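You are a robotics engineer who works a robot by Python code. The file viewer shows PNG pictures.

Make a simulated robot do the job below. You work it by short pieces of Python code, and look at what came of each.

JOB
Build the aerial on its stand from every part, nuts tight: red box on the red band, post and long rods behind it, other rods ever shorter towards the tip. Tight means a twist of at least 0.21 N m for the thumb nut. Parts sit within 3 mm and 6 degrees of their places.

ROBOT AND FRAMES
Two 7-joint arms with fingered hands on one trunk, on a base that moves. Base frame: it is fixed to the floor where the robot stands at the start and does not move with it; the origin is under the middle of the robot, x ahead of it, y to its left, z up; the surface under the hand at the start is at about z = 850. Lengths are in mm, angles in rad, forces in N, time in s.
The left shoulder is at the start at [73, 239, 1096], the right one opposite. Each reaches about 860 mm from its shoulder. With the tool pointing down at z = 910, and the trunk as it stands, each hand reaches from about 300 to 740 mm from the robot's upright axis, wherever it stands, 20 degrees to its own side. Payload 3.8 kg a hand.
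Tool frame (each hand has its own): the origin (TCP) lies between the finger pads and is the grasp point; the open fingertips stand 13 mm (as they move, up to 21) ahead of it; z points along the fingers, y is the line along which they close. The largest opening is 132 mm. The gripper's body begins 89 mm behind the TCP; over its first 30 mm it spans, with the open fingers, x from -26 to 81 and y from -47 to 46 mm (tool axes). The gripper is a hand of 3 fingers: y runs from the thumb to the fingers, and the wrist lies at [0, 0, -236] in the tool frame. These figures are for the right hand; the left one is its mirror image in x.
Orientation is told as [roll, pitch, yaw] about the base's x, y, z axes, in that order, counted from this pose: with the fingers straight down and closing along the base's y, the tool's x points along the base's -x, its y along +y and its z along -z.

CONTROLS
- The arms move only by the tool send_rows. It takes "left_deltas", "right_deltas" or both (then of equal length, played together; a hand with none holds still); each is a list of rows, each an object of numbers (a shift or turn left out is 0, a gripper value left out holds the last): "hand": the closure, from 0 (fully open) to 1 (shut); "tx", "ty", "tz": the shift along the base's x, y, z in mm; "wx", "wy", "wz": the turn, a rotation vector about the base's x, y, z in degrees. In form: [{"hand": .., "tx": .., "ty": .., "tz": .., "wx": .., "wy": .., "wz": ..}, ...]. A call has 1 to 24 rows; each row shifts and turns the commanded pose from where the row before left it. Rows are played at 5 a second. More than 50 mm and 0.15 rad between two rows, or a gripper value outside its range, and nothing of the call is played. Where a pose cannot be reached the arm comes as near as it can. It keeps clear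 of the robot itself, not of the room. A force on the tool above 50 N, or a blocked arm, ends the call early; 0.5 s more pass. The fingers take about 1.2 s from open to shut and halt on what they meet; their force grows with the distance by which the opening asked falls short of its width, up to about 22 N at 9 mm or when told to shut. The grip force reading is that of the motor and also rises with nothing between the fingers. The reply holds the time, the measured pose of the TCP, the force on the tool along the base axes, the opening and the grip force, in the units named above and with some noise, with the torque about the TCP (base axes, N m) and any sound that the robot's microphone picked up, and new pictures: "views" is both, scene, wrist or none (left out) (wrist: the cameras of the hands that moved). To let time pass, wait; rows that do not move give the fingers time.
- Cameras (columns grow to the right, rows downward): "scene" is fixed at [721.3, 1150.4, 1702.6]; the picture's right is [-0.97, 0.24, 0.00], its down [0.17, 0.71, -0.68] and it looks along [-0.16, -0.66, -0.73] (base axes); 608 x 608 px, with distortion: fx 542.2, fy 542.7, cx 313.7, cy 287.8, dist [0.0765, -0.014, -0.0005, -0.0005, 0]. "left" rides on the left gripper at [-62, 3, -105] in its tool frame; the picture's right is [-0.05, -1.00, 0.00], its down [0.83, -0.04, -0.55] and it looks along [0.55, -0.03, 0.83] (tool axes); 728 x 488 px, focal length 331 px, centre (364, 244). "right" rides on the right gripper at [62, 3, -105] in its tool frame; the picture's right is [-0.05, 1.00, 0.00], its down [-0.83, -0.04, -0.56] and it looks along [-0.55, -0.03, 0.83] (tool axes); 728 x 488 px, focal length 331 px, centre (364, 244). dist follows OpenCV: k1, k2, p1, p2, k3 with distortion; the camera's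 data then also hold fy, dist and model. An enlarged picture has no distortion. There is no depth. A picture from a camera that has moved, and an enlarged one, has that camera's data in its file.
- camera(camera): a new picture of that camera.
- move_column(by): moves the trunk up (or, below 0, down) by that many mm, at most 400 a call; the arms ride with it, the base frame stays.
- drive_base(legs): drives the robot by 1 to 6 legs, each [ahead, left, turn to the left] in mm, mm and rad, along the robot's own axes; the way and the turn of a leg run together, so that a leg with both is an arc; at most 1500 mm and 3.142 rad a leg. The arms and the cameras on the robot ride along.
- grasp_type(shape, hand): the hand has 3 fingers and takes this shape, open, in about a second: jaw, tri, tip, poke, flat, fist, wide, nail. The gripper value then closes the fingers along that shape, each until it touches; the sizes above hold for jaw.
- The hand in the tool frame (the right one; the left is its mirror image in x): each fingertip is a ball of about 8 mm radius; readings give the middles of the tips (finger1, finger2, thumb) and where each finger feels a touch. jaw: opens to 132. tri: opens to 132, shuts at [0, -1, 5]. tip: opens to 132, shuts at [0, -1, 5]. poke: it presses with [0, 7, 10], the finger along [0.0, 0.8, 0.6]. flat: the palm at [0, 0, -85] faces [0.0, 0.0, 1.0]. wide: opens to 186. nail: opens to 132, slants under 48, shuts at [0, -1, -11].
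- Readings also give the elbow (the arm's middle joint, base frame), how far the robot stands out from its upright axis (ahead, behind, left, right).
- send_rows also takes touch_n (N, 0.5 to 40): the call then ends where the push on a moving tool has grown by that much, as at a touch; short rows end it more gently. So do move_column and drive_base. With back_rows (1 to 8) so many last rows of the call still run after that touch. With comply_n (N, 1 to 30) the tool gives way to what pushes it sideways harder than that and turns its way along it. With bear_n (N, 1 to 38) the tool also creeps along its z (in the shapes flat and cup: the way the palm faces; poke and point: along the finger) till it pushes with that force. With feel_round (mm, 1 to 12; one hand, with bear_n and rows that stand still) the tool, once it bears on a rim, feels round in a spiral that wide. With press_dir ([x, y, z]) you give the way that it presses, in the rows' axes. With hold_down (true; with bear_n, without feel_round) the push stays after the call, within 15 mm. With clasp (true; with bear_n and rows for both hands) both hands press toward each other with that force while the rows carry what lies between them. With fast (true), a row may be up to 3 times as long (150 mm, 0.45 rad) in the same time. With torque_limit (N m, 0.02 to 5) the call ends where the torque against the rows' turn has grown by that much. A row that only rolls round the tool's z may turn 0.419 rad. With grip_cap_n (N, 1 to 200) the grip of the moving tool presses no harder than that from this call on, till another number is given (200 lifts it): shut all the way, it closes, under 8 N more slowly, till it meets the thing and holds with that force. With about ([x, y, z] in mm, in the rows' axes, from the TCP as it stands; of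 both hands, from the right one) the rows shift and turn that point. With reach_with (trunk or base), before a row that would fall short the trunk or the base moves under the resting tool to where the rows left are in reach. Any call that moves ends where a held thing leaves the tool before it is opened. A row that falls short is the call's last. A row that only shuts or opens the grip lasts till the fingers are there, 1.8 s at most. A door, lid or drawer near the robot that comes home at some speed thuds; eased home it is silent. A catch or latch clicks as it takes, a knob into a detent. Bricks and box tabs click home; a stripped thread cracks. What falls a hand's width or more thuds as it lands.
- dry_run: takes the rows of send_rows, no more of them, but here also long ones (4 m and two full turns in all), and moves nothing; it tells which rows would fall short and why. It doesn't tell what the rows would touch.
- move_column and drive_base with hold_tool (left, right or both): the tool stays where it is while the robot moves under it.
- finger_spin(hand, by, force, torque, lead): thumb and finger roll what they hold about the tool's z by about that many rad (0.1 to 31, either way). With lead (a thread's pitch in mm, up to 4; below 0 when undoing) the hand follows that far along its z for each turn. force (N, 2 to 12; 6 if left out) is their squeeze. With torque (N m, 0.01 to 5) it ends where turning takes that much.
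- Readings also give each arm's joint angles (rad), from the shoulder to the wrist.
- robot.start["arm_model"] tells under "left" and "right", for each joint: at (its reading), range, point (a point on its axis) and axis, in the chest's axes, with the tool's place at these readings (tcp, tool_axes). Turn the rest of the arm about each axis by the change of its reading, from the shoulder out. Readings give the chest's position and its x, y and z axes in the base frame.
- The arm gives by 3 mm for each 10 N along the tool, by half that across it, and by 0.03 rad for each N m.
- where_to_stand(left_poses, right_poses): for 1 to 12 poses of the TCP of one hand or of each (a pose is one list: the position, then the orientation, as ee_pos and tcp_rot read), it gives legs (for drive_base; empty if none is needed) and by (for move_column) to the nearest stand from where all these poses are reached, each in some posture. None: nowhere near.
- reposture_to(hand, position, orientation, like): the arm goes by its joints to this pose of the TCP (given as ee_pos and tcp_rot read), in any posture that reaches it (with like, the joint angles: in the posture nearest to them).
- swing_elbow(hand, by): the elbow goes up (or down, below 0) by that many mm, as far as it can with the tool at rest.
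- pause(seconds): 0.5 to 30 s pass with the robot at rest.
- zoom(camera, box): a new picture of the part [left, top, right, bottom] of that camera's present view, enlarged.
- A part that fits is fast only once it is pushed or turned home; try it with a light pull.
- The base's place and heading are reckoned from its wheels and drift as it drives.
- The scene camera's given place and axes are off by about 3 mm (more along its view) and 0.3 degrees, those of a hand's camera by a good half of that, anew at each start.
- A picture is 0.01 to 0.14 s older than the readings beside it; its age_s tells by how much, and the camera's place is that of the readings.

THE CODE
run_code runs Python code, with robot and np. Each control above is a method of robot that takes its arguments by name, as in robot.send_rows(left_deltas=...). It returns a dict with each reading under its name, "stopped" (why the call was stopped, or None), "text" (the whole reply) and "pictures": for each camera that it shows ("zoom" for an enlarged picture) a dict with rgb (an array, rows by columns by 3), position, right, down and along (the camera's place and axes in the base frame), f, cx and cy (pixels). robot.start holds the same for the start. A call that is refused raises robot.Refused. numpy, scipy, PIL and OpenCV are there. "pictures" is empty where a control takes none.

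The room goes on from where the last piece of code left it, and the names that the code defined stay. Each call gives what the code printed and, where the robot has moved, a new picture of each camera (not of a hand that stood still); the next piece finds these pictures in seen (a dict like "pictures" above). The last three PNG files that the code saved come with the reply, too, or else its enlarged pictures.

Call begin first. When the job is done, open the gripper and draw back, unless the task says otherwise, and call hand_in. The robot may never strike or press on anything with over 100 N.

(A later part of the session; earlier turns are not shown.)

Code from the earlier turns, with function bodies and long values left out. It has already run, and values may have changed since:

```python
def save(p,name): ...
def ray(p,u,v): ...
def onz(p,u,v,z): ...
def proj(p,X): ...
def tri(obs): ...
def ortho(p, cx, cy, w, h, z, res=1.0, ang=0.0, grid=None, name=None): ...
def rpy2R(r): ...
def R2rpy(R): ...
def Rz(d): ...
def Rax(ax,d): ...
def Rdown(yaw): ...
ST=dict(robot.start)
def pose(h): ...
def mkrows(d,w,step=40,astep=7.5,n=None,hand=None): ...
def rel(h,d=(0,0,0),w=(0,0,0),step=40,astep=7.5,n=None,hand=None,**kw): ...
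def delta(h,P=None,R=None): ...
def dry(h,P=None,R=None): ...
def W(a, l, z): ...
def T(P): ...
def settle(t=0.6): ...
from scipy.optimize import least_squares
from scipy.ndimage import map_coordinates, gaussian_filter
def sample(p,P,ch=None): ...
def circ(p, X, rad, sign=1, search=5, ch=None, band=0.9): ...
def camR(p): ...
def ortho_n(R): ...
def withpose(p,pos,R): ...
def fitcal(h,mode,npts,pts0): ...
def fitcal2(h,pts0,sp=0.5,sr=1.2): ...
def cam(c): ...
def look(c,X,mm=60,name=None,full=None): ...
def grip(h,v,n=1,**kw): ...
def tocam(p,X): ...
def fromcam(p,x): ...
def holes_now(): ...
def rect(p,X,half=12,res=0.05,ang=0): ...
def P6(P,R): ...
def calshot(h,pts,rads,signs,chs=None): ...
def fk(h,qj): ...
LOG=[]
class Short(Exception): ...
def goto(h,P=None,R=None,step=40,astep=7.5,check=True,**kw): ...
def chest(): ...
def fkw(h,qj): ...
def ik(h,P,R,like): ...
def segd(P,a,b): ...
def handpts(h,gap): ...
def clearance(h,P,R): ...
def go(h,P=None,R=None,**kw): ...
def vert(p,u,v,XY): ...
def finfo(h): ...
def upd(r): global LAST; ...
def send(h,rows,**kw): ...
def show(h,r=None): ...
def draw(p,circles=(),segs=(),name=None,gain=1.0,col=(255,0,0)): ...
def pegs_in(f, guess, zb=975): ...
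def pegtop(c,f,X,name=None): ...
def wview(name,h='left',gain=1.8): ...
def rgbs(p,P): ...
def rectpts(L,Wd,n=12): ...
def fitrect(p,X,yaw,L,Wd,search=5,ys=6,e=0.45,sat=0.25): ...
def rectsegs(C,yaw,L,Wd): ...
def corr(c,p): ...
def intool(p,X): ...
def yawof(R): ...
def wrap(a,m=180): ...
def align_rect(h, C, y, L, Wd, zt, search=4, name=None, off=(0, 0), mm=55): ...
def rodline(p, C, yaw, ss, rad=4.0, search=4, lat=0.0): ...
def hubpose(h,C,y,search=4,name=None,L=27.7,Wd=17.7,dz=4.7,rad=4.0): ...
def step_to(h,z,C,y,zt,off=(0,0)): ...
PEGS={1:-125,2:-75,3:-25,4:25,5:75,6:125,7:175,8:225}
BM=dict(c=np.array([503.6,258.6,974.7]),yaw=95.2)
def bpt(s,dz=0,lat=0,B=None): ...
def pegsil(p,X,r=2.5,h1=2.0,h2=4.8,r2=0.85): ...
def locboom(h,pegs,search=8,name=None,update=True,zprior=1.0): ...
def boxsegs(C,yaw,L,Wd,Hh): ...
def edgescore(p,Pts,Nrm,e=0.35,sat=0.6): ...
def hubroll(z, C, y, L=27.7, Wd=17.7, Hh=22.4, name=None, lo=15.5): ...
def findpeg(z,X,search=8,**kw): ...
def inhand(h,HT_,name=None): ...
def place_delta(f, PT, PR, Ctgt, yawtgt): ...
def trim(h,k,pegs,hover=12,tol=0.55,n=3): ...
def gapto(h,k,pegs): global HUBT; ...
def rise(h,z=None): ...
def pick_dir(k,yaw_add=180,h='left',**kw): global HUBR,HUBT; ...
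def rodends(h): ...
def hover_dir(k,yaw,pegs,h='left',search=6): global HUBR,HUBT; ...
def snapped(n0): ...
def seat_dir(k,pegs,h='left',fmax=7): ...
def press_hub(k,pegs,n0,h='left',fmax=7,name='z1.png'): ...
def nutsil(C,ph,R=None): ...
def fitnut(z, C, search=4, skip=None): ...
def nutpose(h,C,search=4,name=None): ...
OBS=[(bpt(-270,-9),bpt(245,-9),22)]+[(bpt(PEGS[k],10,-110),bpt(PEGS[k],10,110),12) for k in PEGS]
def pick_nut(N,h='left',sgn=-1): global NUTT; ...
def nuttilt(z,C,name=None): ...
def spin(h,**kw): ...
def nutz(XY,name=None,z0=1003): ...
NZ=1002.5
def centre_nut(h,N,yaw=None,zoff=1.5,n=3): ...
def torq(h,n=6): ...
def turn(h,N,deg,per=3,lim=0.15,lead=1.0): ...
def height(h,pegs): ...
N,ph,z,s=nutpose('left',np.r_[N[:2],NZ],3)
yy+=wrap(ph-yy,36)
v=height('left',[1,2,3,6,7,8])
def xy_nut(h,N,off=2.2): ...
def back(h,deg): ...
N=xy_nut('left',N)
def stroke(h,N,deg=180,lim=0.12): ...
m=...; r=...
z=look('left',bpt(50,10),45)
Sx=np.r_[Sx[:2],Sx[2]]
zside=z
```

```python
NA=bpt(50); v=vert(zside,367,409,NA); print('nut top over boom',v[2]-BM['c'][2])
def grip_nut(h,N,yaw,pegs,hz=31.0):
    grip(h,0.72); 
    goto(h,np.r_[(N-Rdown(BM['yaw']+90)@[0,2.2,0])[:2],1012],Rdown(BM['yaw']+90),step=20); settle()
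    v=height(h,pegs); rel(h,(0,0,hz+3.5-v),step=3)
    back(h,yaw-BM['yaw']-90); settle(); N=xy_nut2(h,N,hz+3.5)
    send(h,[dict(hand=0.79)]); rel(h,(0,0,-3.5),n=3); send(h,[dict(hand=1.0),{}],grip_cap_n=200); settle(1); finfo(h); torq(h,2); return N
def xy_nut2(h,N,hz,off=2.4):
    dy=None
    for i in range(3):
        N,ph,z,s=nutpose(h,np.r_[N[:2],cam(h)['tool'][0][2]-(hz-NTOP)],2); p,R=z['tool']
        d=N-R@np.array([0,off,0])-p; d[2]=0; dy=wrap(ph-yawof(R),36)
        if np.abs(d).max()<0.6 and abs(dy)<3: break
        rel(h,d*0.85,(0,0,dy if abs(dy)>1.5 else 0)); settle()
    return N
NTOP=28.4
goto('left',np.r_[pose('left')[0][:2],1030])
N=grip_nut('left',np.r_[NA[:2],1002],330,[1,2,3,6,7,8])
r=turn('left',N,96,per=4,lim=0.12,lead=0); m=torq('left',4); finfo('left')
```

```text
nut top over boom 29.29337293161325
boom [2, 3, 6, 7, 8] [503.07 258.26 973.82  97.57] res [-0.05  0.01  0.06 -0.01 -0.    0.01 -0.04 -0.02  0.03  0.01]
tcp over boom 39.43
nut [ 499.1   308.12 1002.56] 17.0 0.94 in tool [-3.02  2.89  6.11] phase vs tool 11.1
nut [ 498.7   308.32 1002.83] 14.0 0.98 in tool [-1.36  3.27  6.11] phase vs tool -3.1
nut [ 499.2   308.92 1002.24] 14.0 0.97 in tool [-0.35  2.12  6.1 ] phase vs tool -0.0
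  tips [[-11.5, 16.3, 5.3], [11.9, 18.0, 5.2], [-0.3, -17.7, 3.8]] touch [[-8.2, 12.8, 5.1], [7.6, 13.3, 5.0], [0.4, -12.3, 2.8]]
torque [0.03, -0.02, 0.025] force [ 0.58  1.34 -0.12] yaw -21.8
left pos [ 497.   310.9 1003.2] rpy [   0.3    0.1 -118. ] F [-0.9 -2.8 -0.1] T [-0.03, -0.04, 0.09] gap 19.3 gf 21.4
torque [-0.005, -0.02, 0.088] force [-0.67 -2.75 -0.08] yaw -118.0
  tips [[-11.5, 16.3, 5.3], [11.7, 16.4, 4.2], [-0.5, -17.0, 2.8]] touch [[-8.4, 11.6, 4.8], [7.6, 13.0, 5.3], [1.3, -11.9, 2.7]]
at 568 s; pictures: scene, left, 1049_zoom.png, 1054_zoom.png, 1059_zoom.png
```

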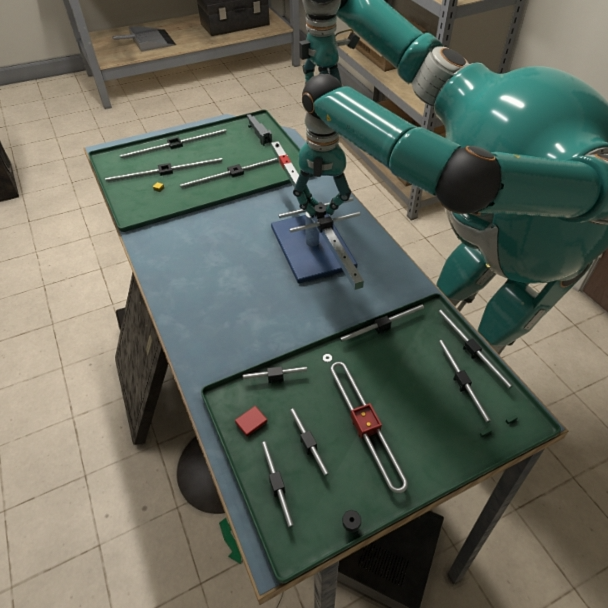

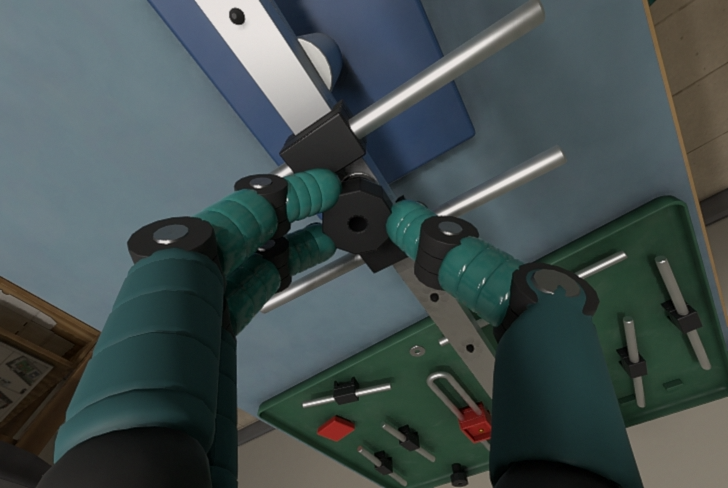

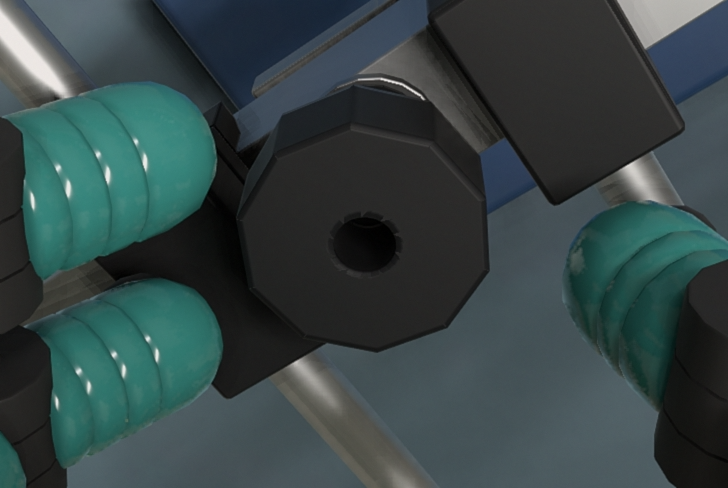

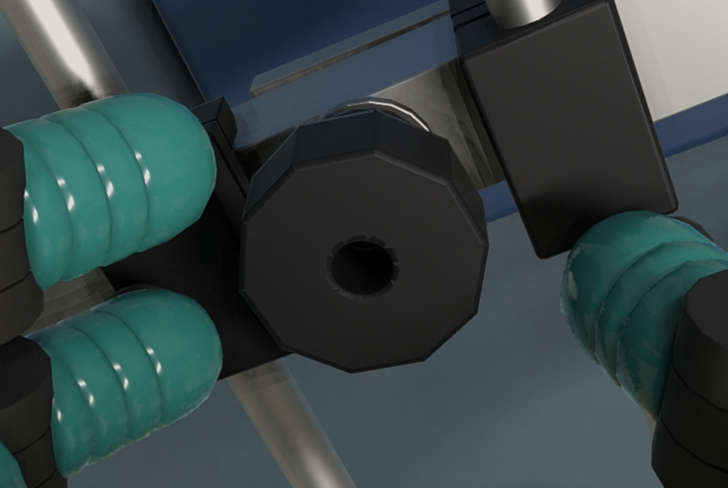

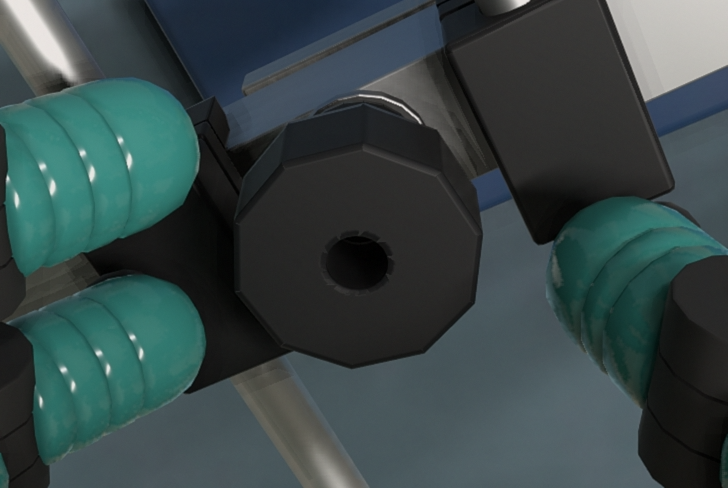

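```python
def tighten(h,N,target=0.30,stepd=8,maxn=12):
    for i in range(maxn):
        r=send(h,[dict(wz=-stepd/4)]*4,about=(pose(h)[1]@np.array([0,2.5,0])).tolist(),torque_limit=0.25)
        m=torq(h,4)
        if m[2]>=target or r['stopped']: break
    finfo(h); return m
m=tighten('left',N)
p,R=cam('left')['tool']; N,ph,z,s=nutpose('left',np.r_[N[:2],p[2]-2.4],2,'z1.png'); look('scene',Sx,50,'z2.png');
```

```text
torque [-0.01, -0.032, 0.088] force [-0.69 -2.63 -0.1 ] yaw -126.2
torque [-0.028, -0.023, 0.092] force [-0.8  -2.85 -0.21] yaw -134.0
torque [-0.04, -0.04, 0.1] force [-1.26 -2.52  0.14] yaw -141.8
torque [-0.02, -0.01, 0.135] force [-1.23 -2.44 -0.16] yaw -149.9
torque [-0.023, 0.0, 0.15] force [-0.95 -1.28 -0.03] yaw -157.8
torque [-0.055, -0.01, 0.15] force [-1.9  -2.09 -0.08] yaw -165.9
torque [-0.027, -0.01, 0.195] force [-3.6  -0.39  0.05] yaw -173.6
torque [-0.032, 0.0, 0.2] force [-3.59 -1.92 -0.11] yaw 178.1
torque [-0.015, 0.003, 0.218] force [-3.   -0.25 -0.05] yaw 170.6
torque [-0.03, -0.008, 0.252] force [-3.52  0.09 -0.24] yaw 162.4
torque [-0.053, 0.008, 0.26] force [-2.81 -0.08  0.02] yaw 154.4
torque [-0.023, 0.02, 0.238] force [-2.85 -0.21  0.09] yaw 146.4
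  tips [[-11.7, 18.1, 4.3], [12.5, 17.6, 5.3], [-0.5, -17.0, 2.8]] touch [[-10.0, 13.3, 5.0], [10.6, 13.2, 5.0], [-0.6, -10.9, 2.8]]
nut [ 498.1   309.82 1002.05] 11.0 0.84 in tool [-0.6   2.45  2.41] phase vs tool 8.6
at 606 s; pictures: scene, left, z1.png, z2.png
```

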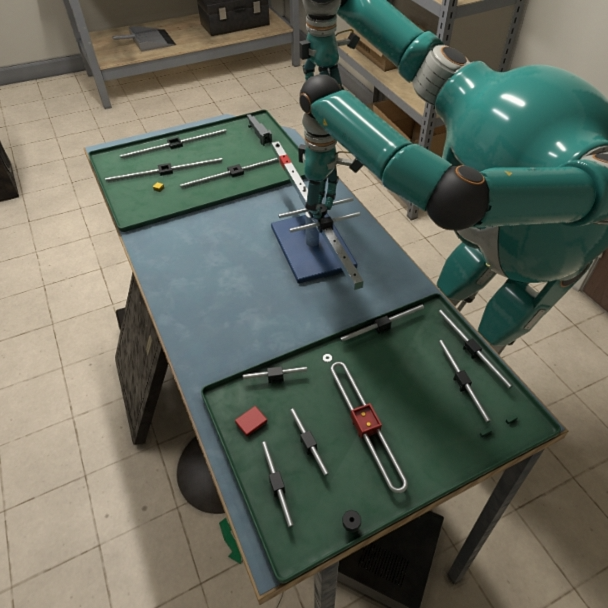

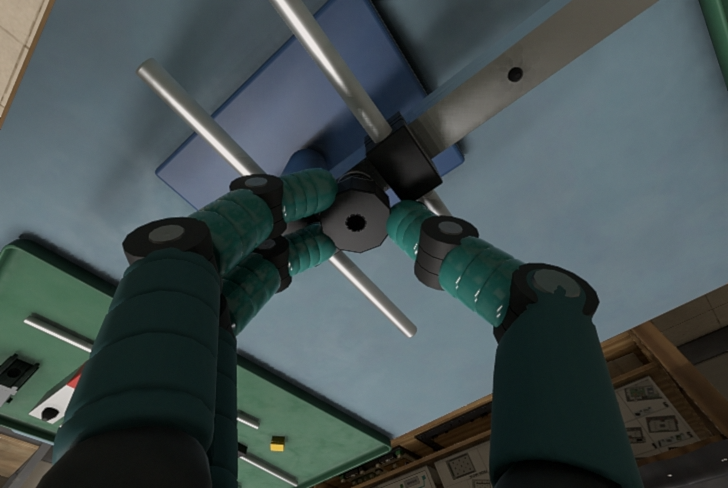

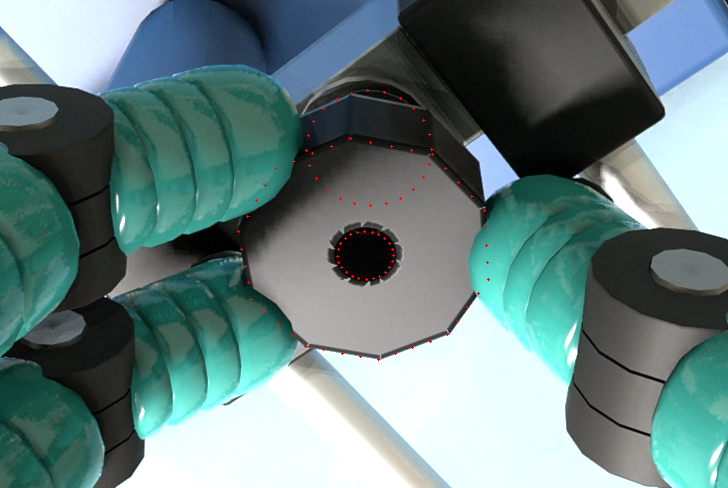

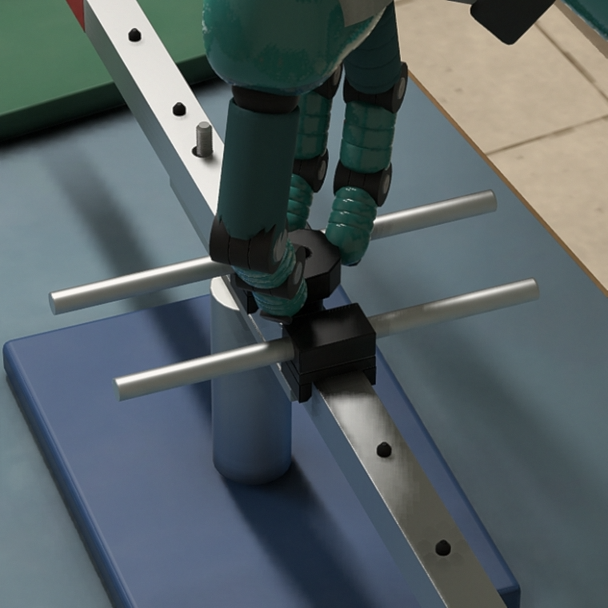

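```python
send('left',[dict(wz=2)]*2); grip('left',0.78,1); rel('left',(0,0,4)); grip('left',0.6); rel('left',(0,0,30),step=8)
goto('left',bpt(0,62,60)+[0,0,0],Rdown(BM['yaw']+90),step=20); goto('left',bpt(0,-50,60),step=20); grip('left',0.2); settle()
B,f=locboom('left',[1,2,3,6,7,8],search=5,name='z3.png')
z=look('left',bpt(-50,5),35); draw(z,circles=[(bpt(-50,11.5),2),(bpt(-50,0),3.85)],name='z1.png',gain=1.2); zs1=z
Nn,ph,z,s=nutpose('left',bpt(50,28.6),3,'z2.png'); print(Rz(BM['yaw']).T@(Nn-bpt(50,28.6)))
```

```text
> heard : pop
Traceback (most recent call last):
  File "code79", line 3, in <module>
    B,f=locboom('left',[1,2,3,6,7,8],search=5,name='z3.png')
        ~~~~~~~^^^^^^^^^^^^^^^^^^^^^^^^^^^^^^^^^^^^^^^^^^^^^
  File "code54", line 33, in locboom
    if len(obs)<2: raise Short('too few pegs %s'%[o[0] for o in obs])
                   ^^^^^^^^^^^^^^^^^^^^^^^^^^^^^^^^^^^^^^^^^^^^^^^^^^
Short: too few pegs [3]
at 615 s; pictures: scene, left, z3.png
```

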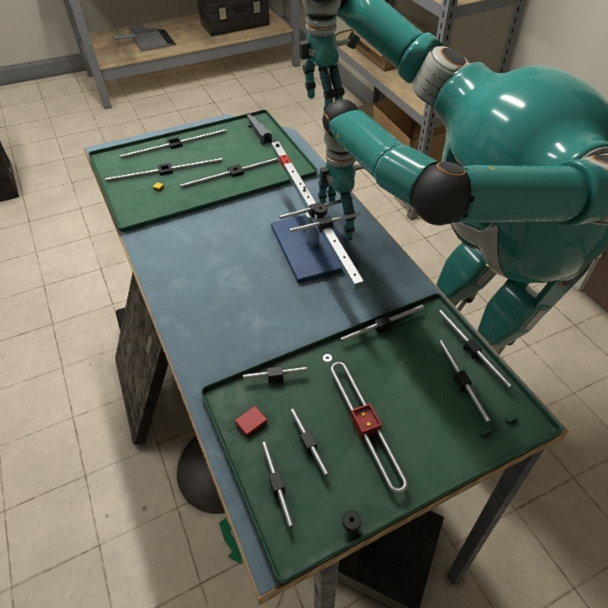

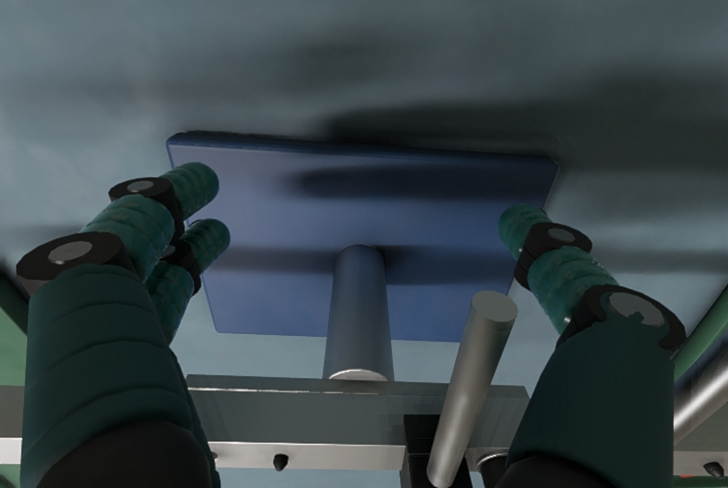

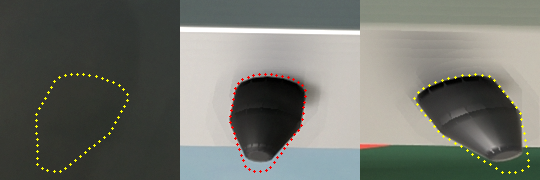

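```python
for i,t in enumerate(LOG[-8:]):
    print(i,[l for l in t.split('\n') if 'heard' in l or l.startswith('left_ee') or l.startswith('left_finger_gap') or l.startswith('left_contact') or l.startswith('left_touch')])
settle(1); show('left'); finfo('left')
look('scene',Sx,50,'z1.png'); look('scene',bpt(50,-10,50),160,'z2.png');
```

```text
0 ['left_ee_pos: [500.1, 311.0, 1003.8]', 'left_contact_force: [-2.0, -0.2, -0.2]', 'left_finger_gap: 20.1', 'left_touch: [[-9.4, 11.5, 4.5], [10.4, 12.9, 4.9], [1.6, -11.8, 3.3]]']
1 ['left_ee_pos: [500.2, 312.0, 1004.5]', 'left_contact_force: [-0.4, 0.7, -0.3]', 'left_finger_gap: 28.5']
2 ['left_ee_pos: [500.7, 311.8, 1009.3]', 'left_contact_force: [-0.9, -0.1, 0.0]', 'left_finger_gap: 29.9']
3 ['left_ee_pos: [500.7, 312.0, 1009.3]', 'left_contact_force: [0.0, 0.1, -0.3]', 'left_finger_gap: 53.3']
4 ['left_ee_pos: [501.1, 312.0, 1038.6]', 'left_contact_force: [0.5, 0.3, 0.1]', 'left_finger_gap: 53.6']
5 ['left_ee_pos: [443.1, 253.0, 1035.7]', 'left_contact_force: [0.0, 0.3, -1.0]', 'left_finger_gap: 53.6']
6 ['left_ee_pos: [444.0, 251.0, 921.2]', 'left_contact_force: [0.3, -0.4, 0.0]', 'left_finger_gap: 53.3', 'heard: pop']
7 ['left_ee_pos: [444.1, 251.2, 921.3]', 'left_contact_force: [-0.9, 0.6, 0.0]', 'left_finger_gap: 103.6']
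left pos [444.1 251.2 921.3] rpy [   0.     0.2 -172.7] F [ 0.02 -0.01 -0.35] T [0.01, 0.0, 0.01] gap 103.6 gf 0.0
  tips [[-11.8, 60.3, 4.7], [12.3, 60.0, 5.9], [0.1, -61.0, 4.3]] touch None
at 616 s; pictures: scene, z1.png, z2.png
```

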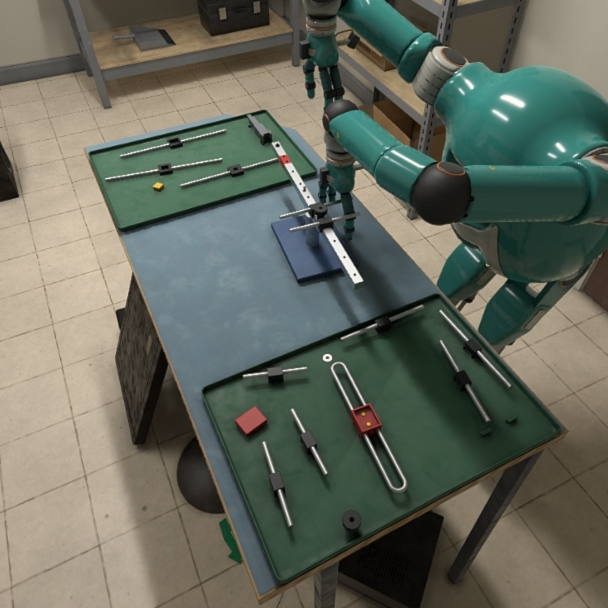

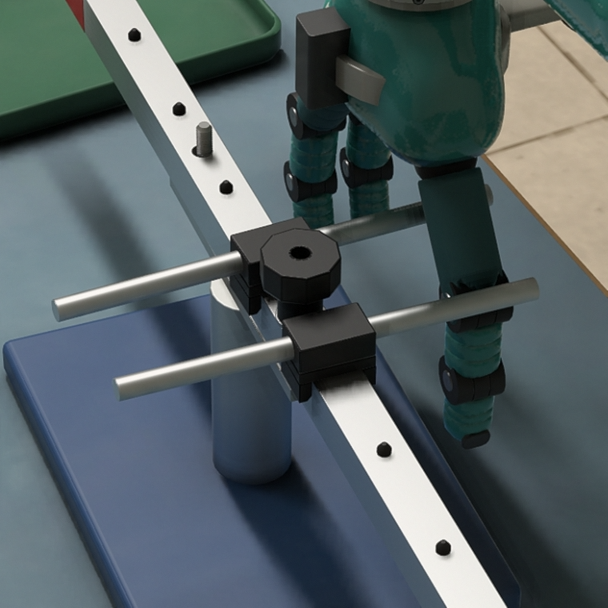

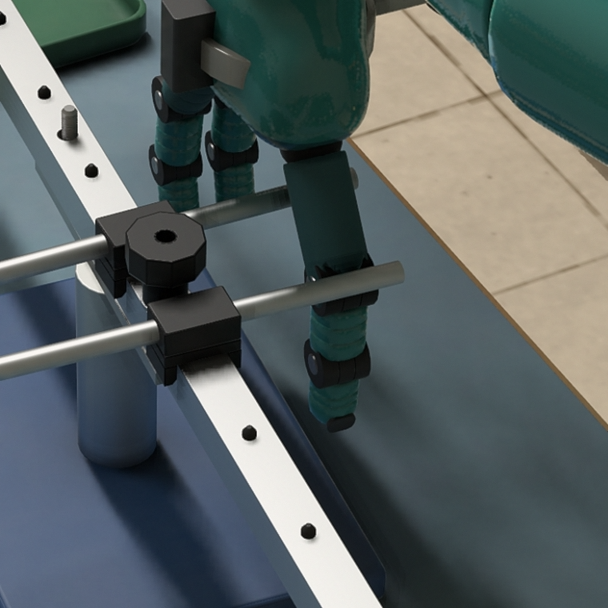

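```python
def bp(s,lat=0,up=0): return bpt(s,dz=up,lat=lat)
r=rel('left',Rz(BM['yaw'])@np.array([0,62,0]),step=5,touch_n=3); show('left')
if not r['stopped']:
    r=rel('left',(0,0,125),step=10,touch_n=4); show('left')
look('scene',Sx,50,'z1.png');
```

```text
left pos [383.8 242.8 922.7] rpy [   0.     0.3 -172.7] F [-0.1  0.2 -0.3] T [0.01, -0.04, 0.02] gap 103.6 gf 0.1
left pos [ 383.4  243.6 1046.8] rpy [   0.     0.2 -172.7] F [ 0.2 -0.6 -0.5] T [0.0, -0.01, 0.03] gap 103.7 gf 0.1
at 625 s; pictures: scene, left, z1.png
```

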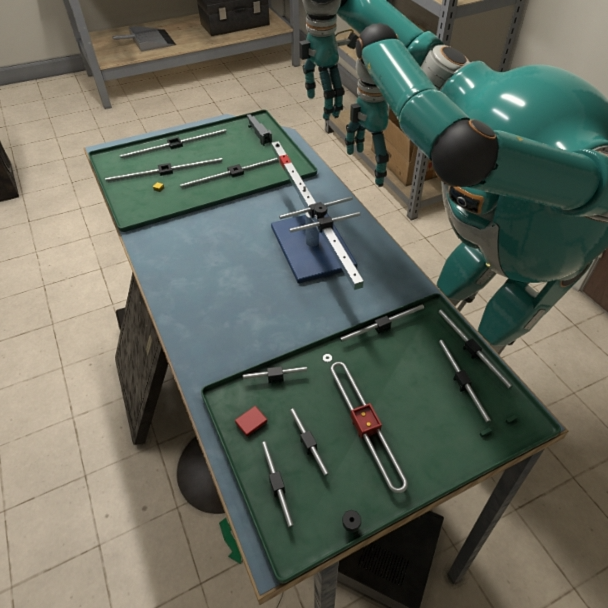

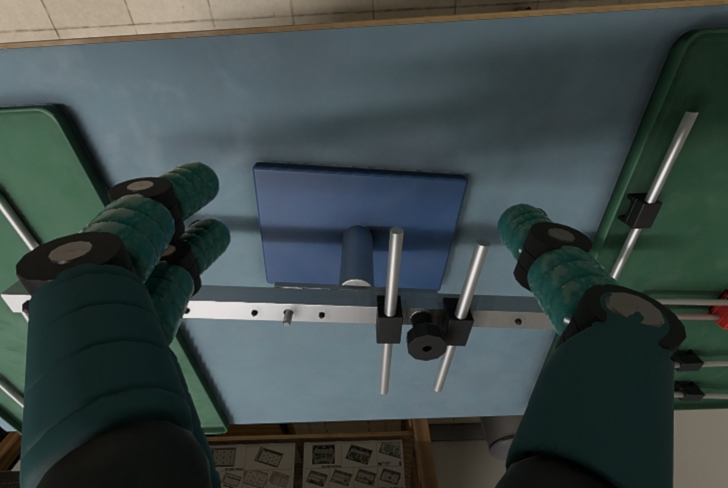

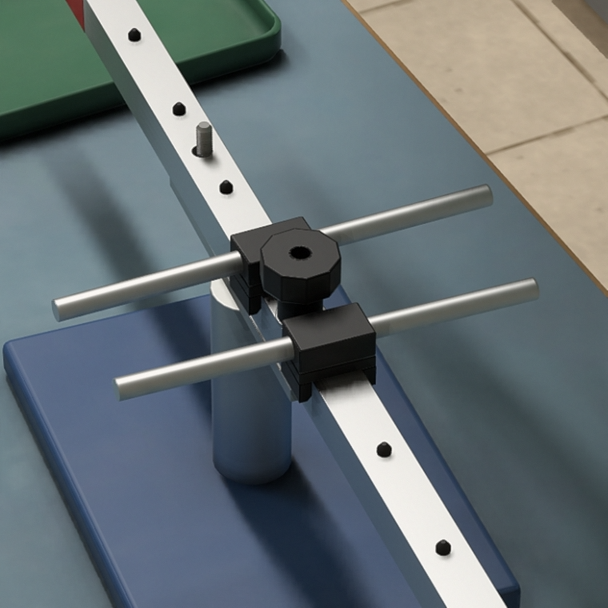

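```python
def setobs():
    global OBS
    OBS=[(bp(-275,0,-9),bp(245,0,-9),16)]+[(bp(PEGS[k],-105,10),bp(PEGS[k],105,10),8) for k in PEGS]+[(bp(s,0,0),bp(s,0,15),15) for s in (-50,50)]+EXTRA
EXTRA=[]; setobs()
go('left',bp(0,30,72),Rdown(BM['yaw']+90),step=20); settle()
B,f=locboom('left',[1,2,3,6,7,8],search=5); setobs()
z=look('left',bpt(-50,5),35); draw(z,circles=[(bpt(-50,11.5),2),(bpt(-50,0),3.85)],name='z1.png',gain=1.2); zs1=z
Nn,ph,z,s=nutpose('left',bpt(50,28.6),3); print(Rz(BM['yaw']).T@(Nn-bpt(50,28.6)))
r=upd(robot.grasp_type(shape='poke',hand='left')); settle(); show('left'); finfo('left')
look('scene',pose('left')[0]+[0,0,30],200,'z2.png');
```

```text
boom [2, 3, 6, 7] [503.45 258.7  973.63  97.34] res [-0.    0.01 -0.   -0.02 -0.02  0.01  0.02  0.  ]
nut [ 497.96  308.59 1002.23] 13.0 0.94 in tool [ 30.62 -49.21  43.08] phase vs tool 5.5
[ 0.18 -0.93  0.  ]
left pos [ 474.3  256.5 1045.6] rpy [   0.     0.  -172.3] F [ 0.11 -0.23 -0.17] T [0.01, 0.04, -0.01] gap 0.3 gf 0.0
  tips [[-11.1, 16.3, -20.2], [11.5, 14.8, -19.5], [0.3, 27.1, -16.7]] touch None
at 629 s; pictures: scene, left, z1.png, z2.png
```

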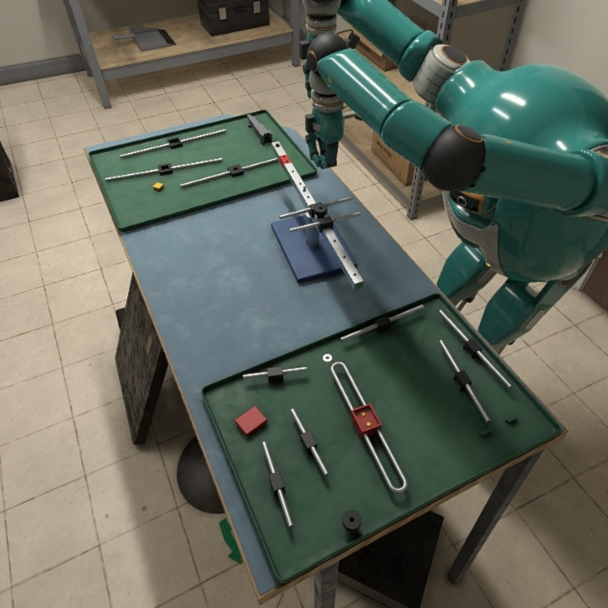

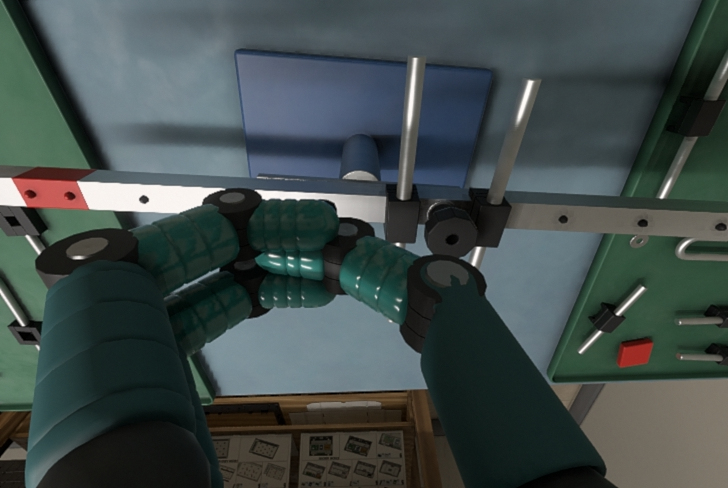

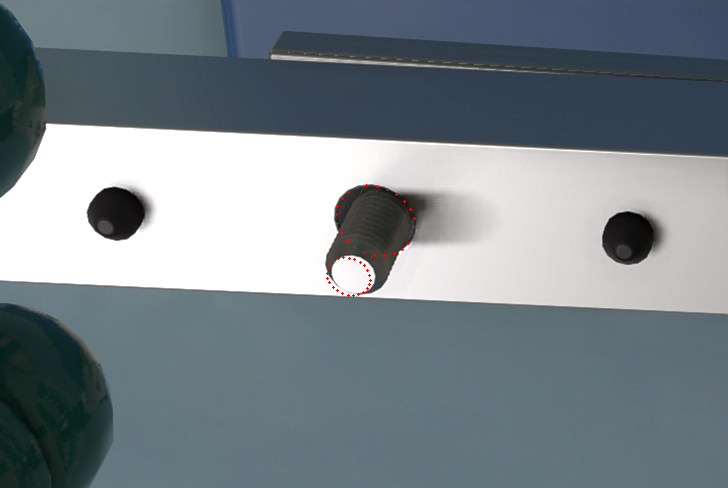

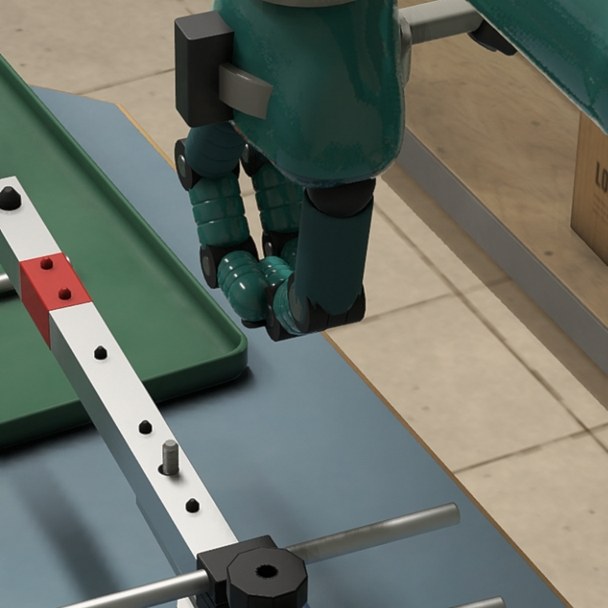

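```python
r=upd(robot.grasp_type(shape='jaw',hand='left')); grip('left',0.0); settle(); finfo('left')
B,f=locboom('left',[1,2,3,6,7,8],search=3)
z=look('left',bp(0,20,-18),100); c=bp(0,0,-18)
ortho(z,c[0],c[1],160,50,c[2],0.14,np.radians(BM['yaw']-90),10,'z1.png');
zb=look('left',bp(0,60,-108),260); c=bp(0,0,-108)
im=ortho(zb,c[0],c[1],260,200,c[2],0.3,np.radians(BM['yaw']-90),10,'z2.png');
def edgeline(p,C,yaw,ss,search=4,ch=None):
    u=Rz(yaw)@[1,0,0]; n=Rz(yaw)@[0,1,0]; t=np.arange(-search,search,0.05); O=[]
    for s in ss:
        P=np.array(C)+u*s+t[:,None,None]*n+np.linspace(-1.5,1.5,5)[None,:,None]*u
        I=rgbs(p,P).mean(1); D=np.linalg.norm(np.gradient(gaussian_filter(I,(3,0)),axis=0),axis=1); O.append(t[D.argmax()])
    S=np.array(ss,float);O=np.array(O)
    r=least_squares(lambda q:q[0]+q[1]*S-O,[np.median(O),0],loss='cauchy',f_scale=0.15)
    return round(r.x[0],2),round(np.degrees(np.arctan(r.x[1])),2),round(float(np.median(np.abs(r.fun))),2)
print(edgeline(zb,bp(0,72,-108),BM['yaw'],np.arange(-85,86,10),10))
```

```text
tips [[-12.9, 75.0, 5.2], [12.1, 73.5, 4.7], [-0.3, -75.0, 4.5]] touch None
boom [2, 3, 7, 8] [503.46 258.7  973.56  97.34] res [ 0.01 -0.   -0.02 -0.   -0.03  0.01  0.03  0.01]
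(np.float64(-0.86), np.float64(-0.9), 0.69)
at 631 s; pictures: scene, left, z1.png, z2.png
```

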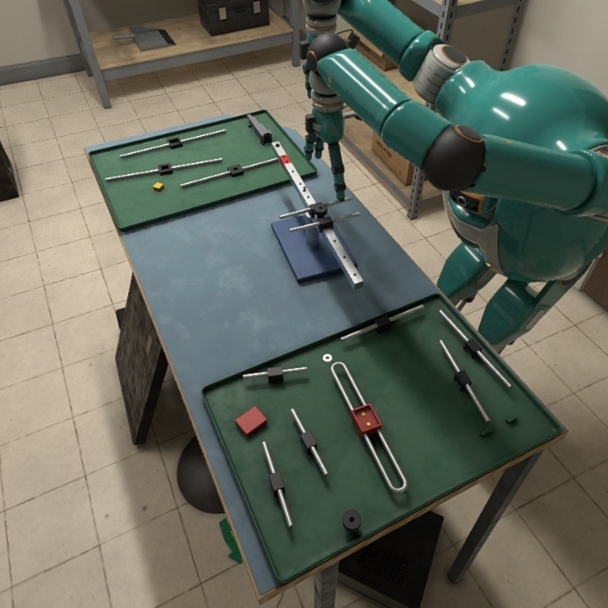

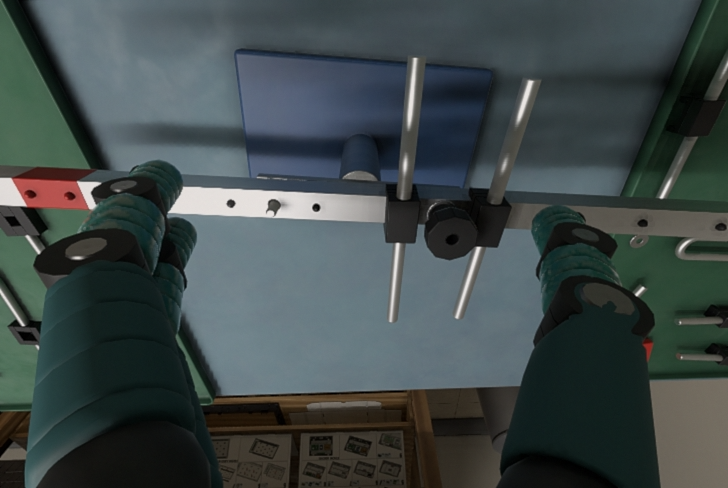

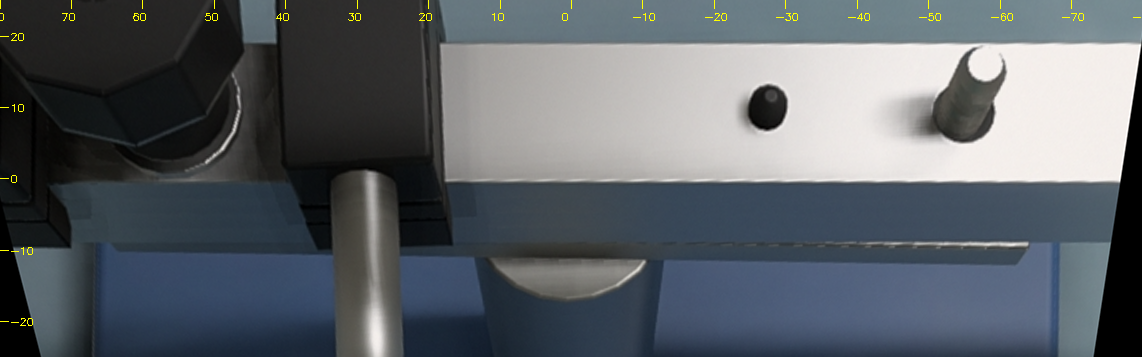

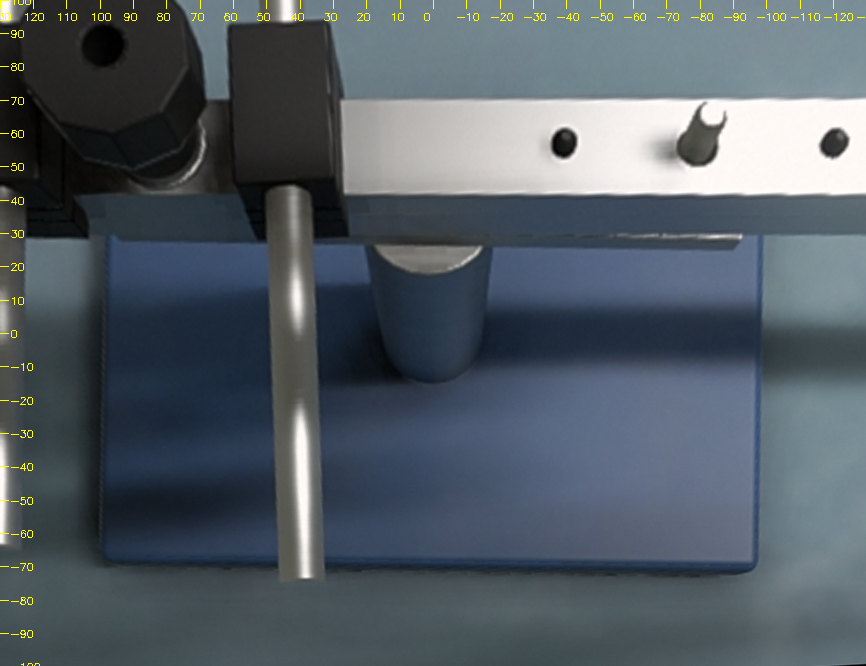

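```python
def thumb_press(h,P,yaw,fmax=9,stop_on_snap=True,hover=12):
    # P: point on the top face that the thumb presses
    R=Rdown(yaw); tip=np.array(ST[h+'_fingertips'][2]); Pt=np.array(P)-R@np.array([0,tip[1]-2,13.5])
    p,_=pose(h); goto(h,np.r_[Pt[:2],max(p[2],Pt[2]+40)],R,step=20); settle()
    goto(h,Pt+[0,0,hover],R,step=8,touch_n=4); settle(); n0=len(LOG)
    r=rel(h,(0,0,-hover-6),step=1,touch_n=3); show(h); finfo(h)
    for i in range(10):
        if snapped(n0) and stop_on_snap: break
        r=send(h,[dict(tz=-0.6),dict(tz=-0.6),{},{},{}]); show(h)
        if r[h+'_mean force'][2]>fmax: break
    finfo(h); look('scene',P,60,'z2.png')
    rel(h,(0,0,45),step=5); settle(); print('snapped',snapped(n0)); return snapped(n0)
go('left',bp(22,-75,70),Rdown(BM['yaw']+180),step=20)
thumb_press('left',bp(22,0,14.5),BM['yaw']+180); look('scene',Sx,50,'z1.png');
```

```text
> heard : snap
STOPPED: stopped in row 16 (left hand): the force on the tool changed by as much as was asked; the commanded pose now l
left pos [ 576.5  289.  1000.7] rpy [ -0.1   0.1 -82.7] F [ 1.  -0.3  2. ] T [0.01, 0.13, 0.0] gap 131.5 gf 0.0
  tips [[-12.9, 75.0, 5.2], [12.1, 73.5, 4.7], [-0.3, -75.0, 4.5]] touch [None, None, [0.1, -75.3, 11.6]]
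  tips [[-12.9, 75.0, 5.2], [12.1, 73.5, 4.7], [-0.3, -75.0, 4.5]] touch [None, None, [0.1, -75.3, 11.6]]
snapped True
at 643 s; pictures: scene, left, z2.png, z1.png
```

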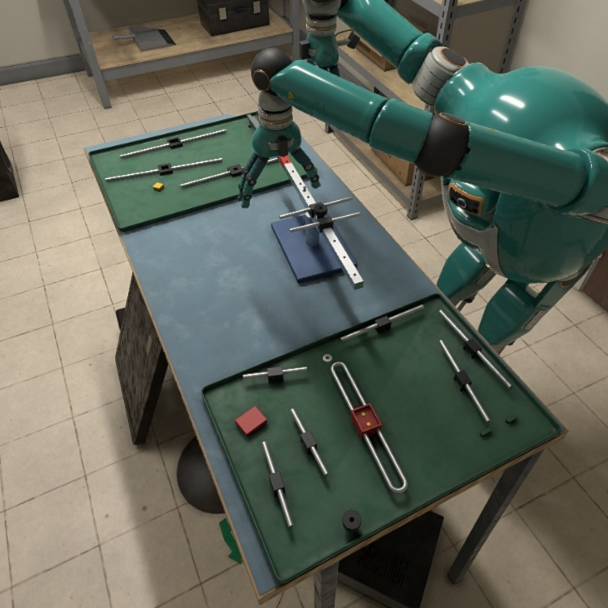

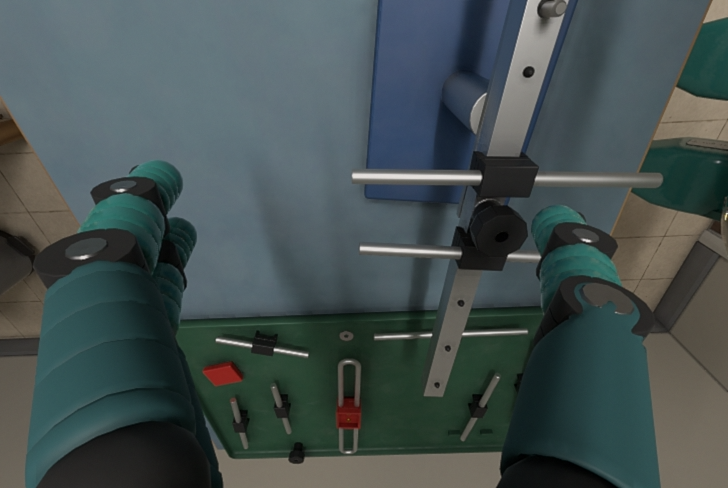

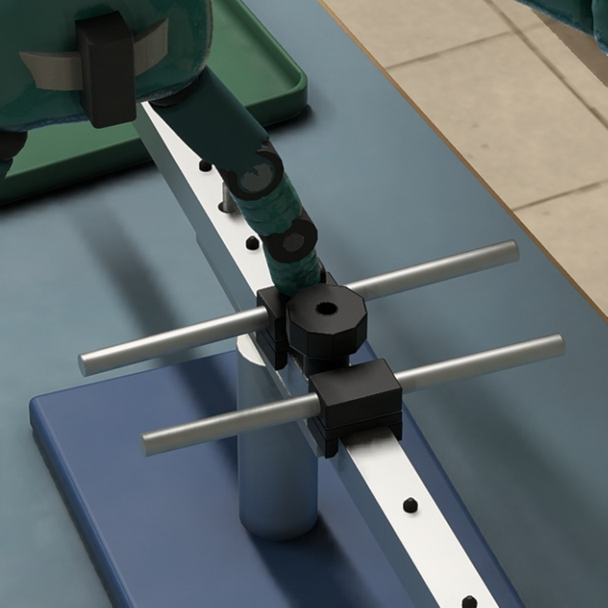

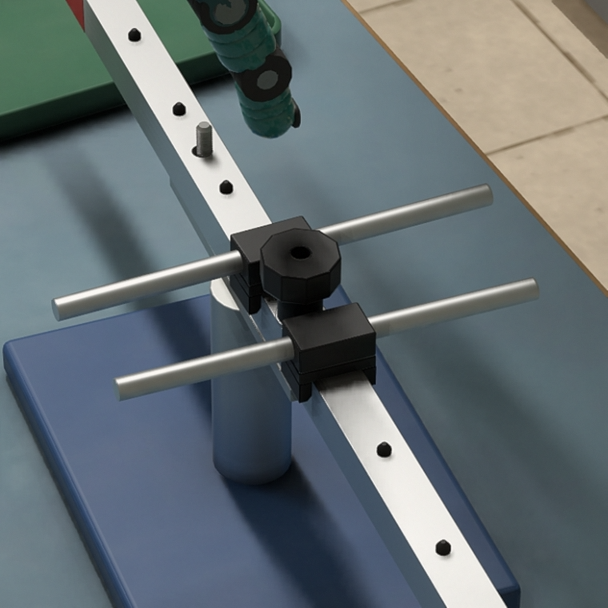

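```python
thumb_press('left',bp(22,8,14.5),BM['yaw']+180,fmax=22,stop_on_snap=False); look('scene',Sx,50,'z1.png');
```

```text
STOPPED: stopped in row 17 (left hand): the force on the tool changed by as much as was asked; the commanded pose now l
left pos [ 567.8  289.2 1001.3] rpy [ -0.3   0.1 -82.7] F [ 0.2 -0.8  2. ] T [0.02, 0.1, 0.03] gap 131.5 gf 0.0
  tips [[-12.9, 75.0, 5.2], [12.1, 73.5, 4.7], [-0.3, -75.0, 4.5]] touch [None, None, [-0.5, -74.6, 12.2]]
left pos [ 567.6  289.3 1000.9] rpy [ -0.3   0.1 -82.6] F [0.44 0.12 2.43] T [-0.02, 0.2, 0.02] gap 131.4 gf 0.0
left pos [566.8 289.3 999.5] rpy [ -0.5   0.1 -82.6] F [ 0.6  -0.16  3.68] T [-0.03, 0.34, 0.0] gap 131.4 gf 0.1
left pos [566.9 289.5 999.4] rpy [ -0.8   0.  -82.7] F [ 1.73 -0.34  5.9 ] T [-0.03, 0.38, 0.01] gap 132.0 gf 0.0
left pos [567.2 289.4 998.5] rpy [ -0.8  -0.1 -82.7] F [ 1.35 -0.59  6.59] T [-0.08, 0.48, 0.02] gap 131.4 gf 0.1
left pos [566.8 289.5 998.6] rpy [ -1.1  -0.1 -82.6] F [ 2.8  -0.63  9.22] T [-0.06, 0.62, 0.08] gap 132.0 gf 0.1
left pos [567.2 289.  997.4] rpy [ -1.3  -0.2 -82.5] F [ 1.38 -0.07  9.79] T [-0.11, 0.73, 0.03] gap 132.0 gf 0.0
left pos [566.7 289.  997. ] rpy [ -1.5  -0.2 -82.6] F [ 1.55 -0.6  11.71] T [-0.15, 0.83, 0.06] gap 131.6 gf 0.1
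left pos [566.9 289.2 997.1] rpy [ -1.7  -0.2 -82.3] F [ 2.07 -0.48 13.68] T [-0.16, 1.08, 0.09] gap 132.1 gf 0.1
left pos [565.7 288.5 996.9] rpy [ -1.8  -0.2 -82.4] F [ 2.76 -0.3  14.86] T [-0.16, 1.13, 0.07] gap 131.4 gf 0.0
left pos [566.1 288.7 997.2] rpy [ -1.9  -0.3 -82.3] F [ 2.88 -0.55 15.71] T [-0.19, 1.27, 0.14] gap 132.2 gf 0.1
  tips [[-12.9, 75.0, 5.2], [12.1, 73.5, 4.7], [0.5, -75.1, 4.1]] touch [None, None, [0.4, -75.0, 10.1]]
snapped False
at 665 s; pictures: scene, left, z2.png, z1.png
```

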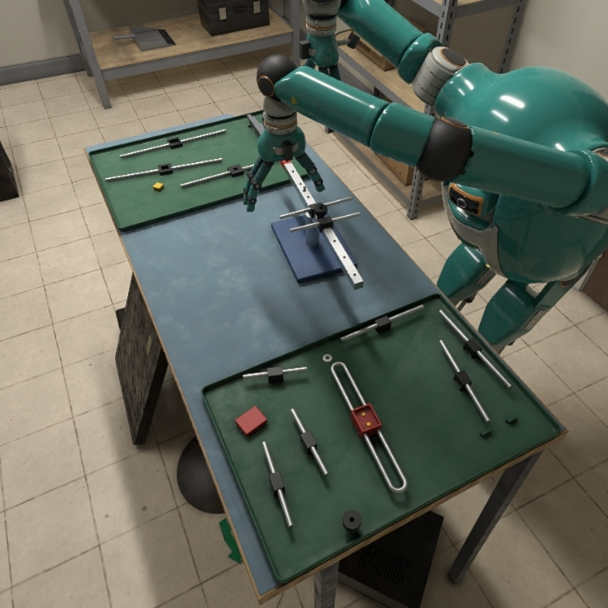

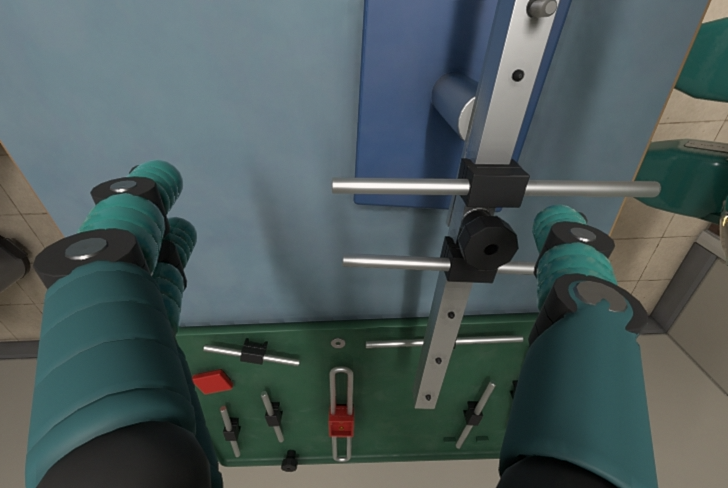

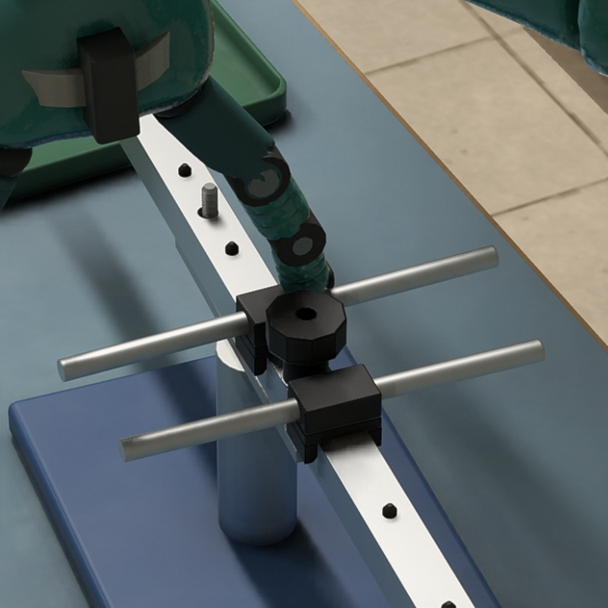

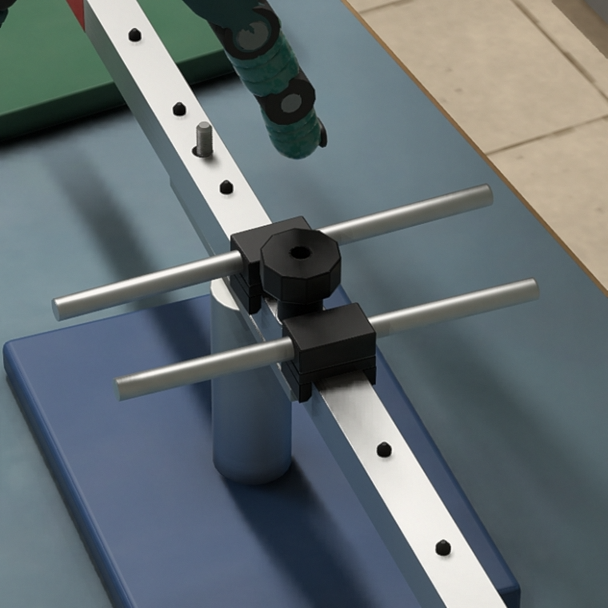

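```python
def rodview(h,k,half=70):
    z=look(h,bp(PEGS[k],0,10),190); ss=[s*a for s in (-1,1) for a in np.arange(22,half,5)]
    o,y,e,n=rodline(z,bp(PEGS[k],0,9.7),BM['yaw']+90,ss); v=z['position']-bp(PEGS[k],0,9.7); tn=(v@(Rz(BM['yaw'])@[1,0,0]))/v[2]
    print('rod',k,'off',round(o,2),'angle',round(wrap(y-BM['yaw']-90),2),'err',e,n,'view tan',round(tn,2)); return o,wrap(y-BM['yaw']-90),tn
go('left',bp(22,-10,75),Rdown(BM['yaw']+180),step=20); settle()
B,f=locboom('left',[2,3,6,7,8],search=4); a4=rodview('left',4);a5=rodview('left',5,62)
go('left',bp(25,0,75),Rdown(BM['yaw']+90),step=20); settle()
B,f=locboom('left',[1,2,3,6,7,8],search=4); b4=rodview('left',4);b5=rodview('left',5,62)
for a,b in ((a4,b4),(a5,b5)):
    t=(a[1]-b[1])/(a[2]-b[2]); print('yaw',b[1]-t*b[2],'tilt',t)
look('left',bp(25,10,5),45,'z1.png');
```

```text
boom [3, 6, 7, 8] [504.55 257.94 973.1   97.27] res [ 0.01 -0.01 -0.03  0.01 -0.   -0.01  0.02  0.01]
rod 4 off 0.13 angle 2.05 err 0.04 20 view tan -0.38
rod 5 off 0.1 angle -0.65 err 0.06 16 view tan -0.67
boom [1, 2, 3, 6, 7, 8] [503.34 259.31 973.91  97.33] res [-0.13  0.04  0.08  0.    0.06 -0.03  0.03  0.02  0.   -0.02 -0.04 -0.02]
rod 4 off 0.3 angle 2.04 err 0.04 20 view tan -0.03
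rod 5 off 0.19 angle -0.55 err 0.04 16 view tan -0.32
yaw 2.0346475565253304 tilt -0.04440834080762269
yaw -0.4519274994130943 tilt 0.29358662889729603
at 671 s; pictures: scene, left, z1.png
```

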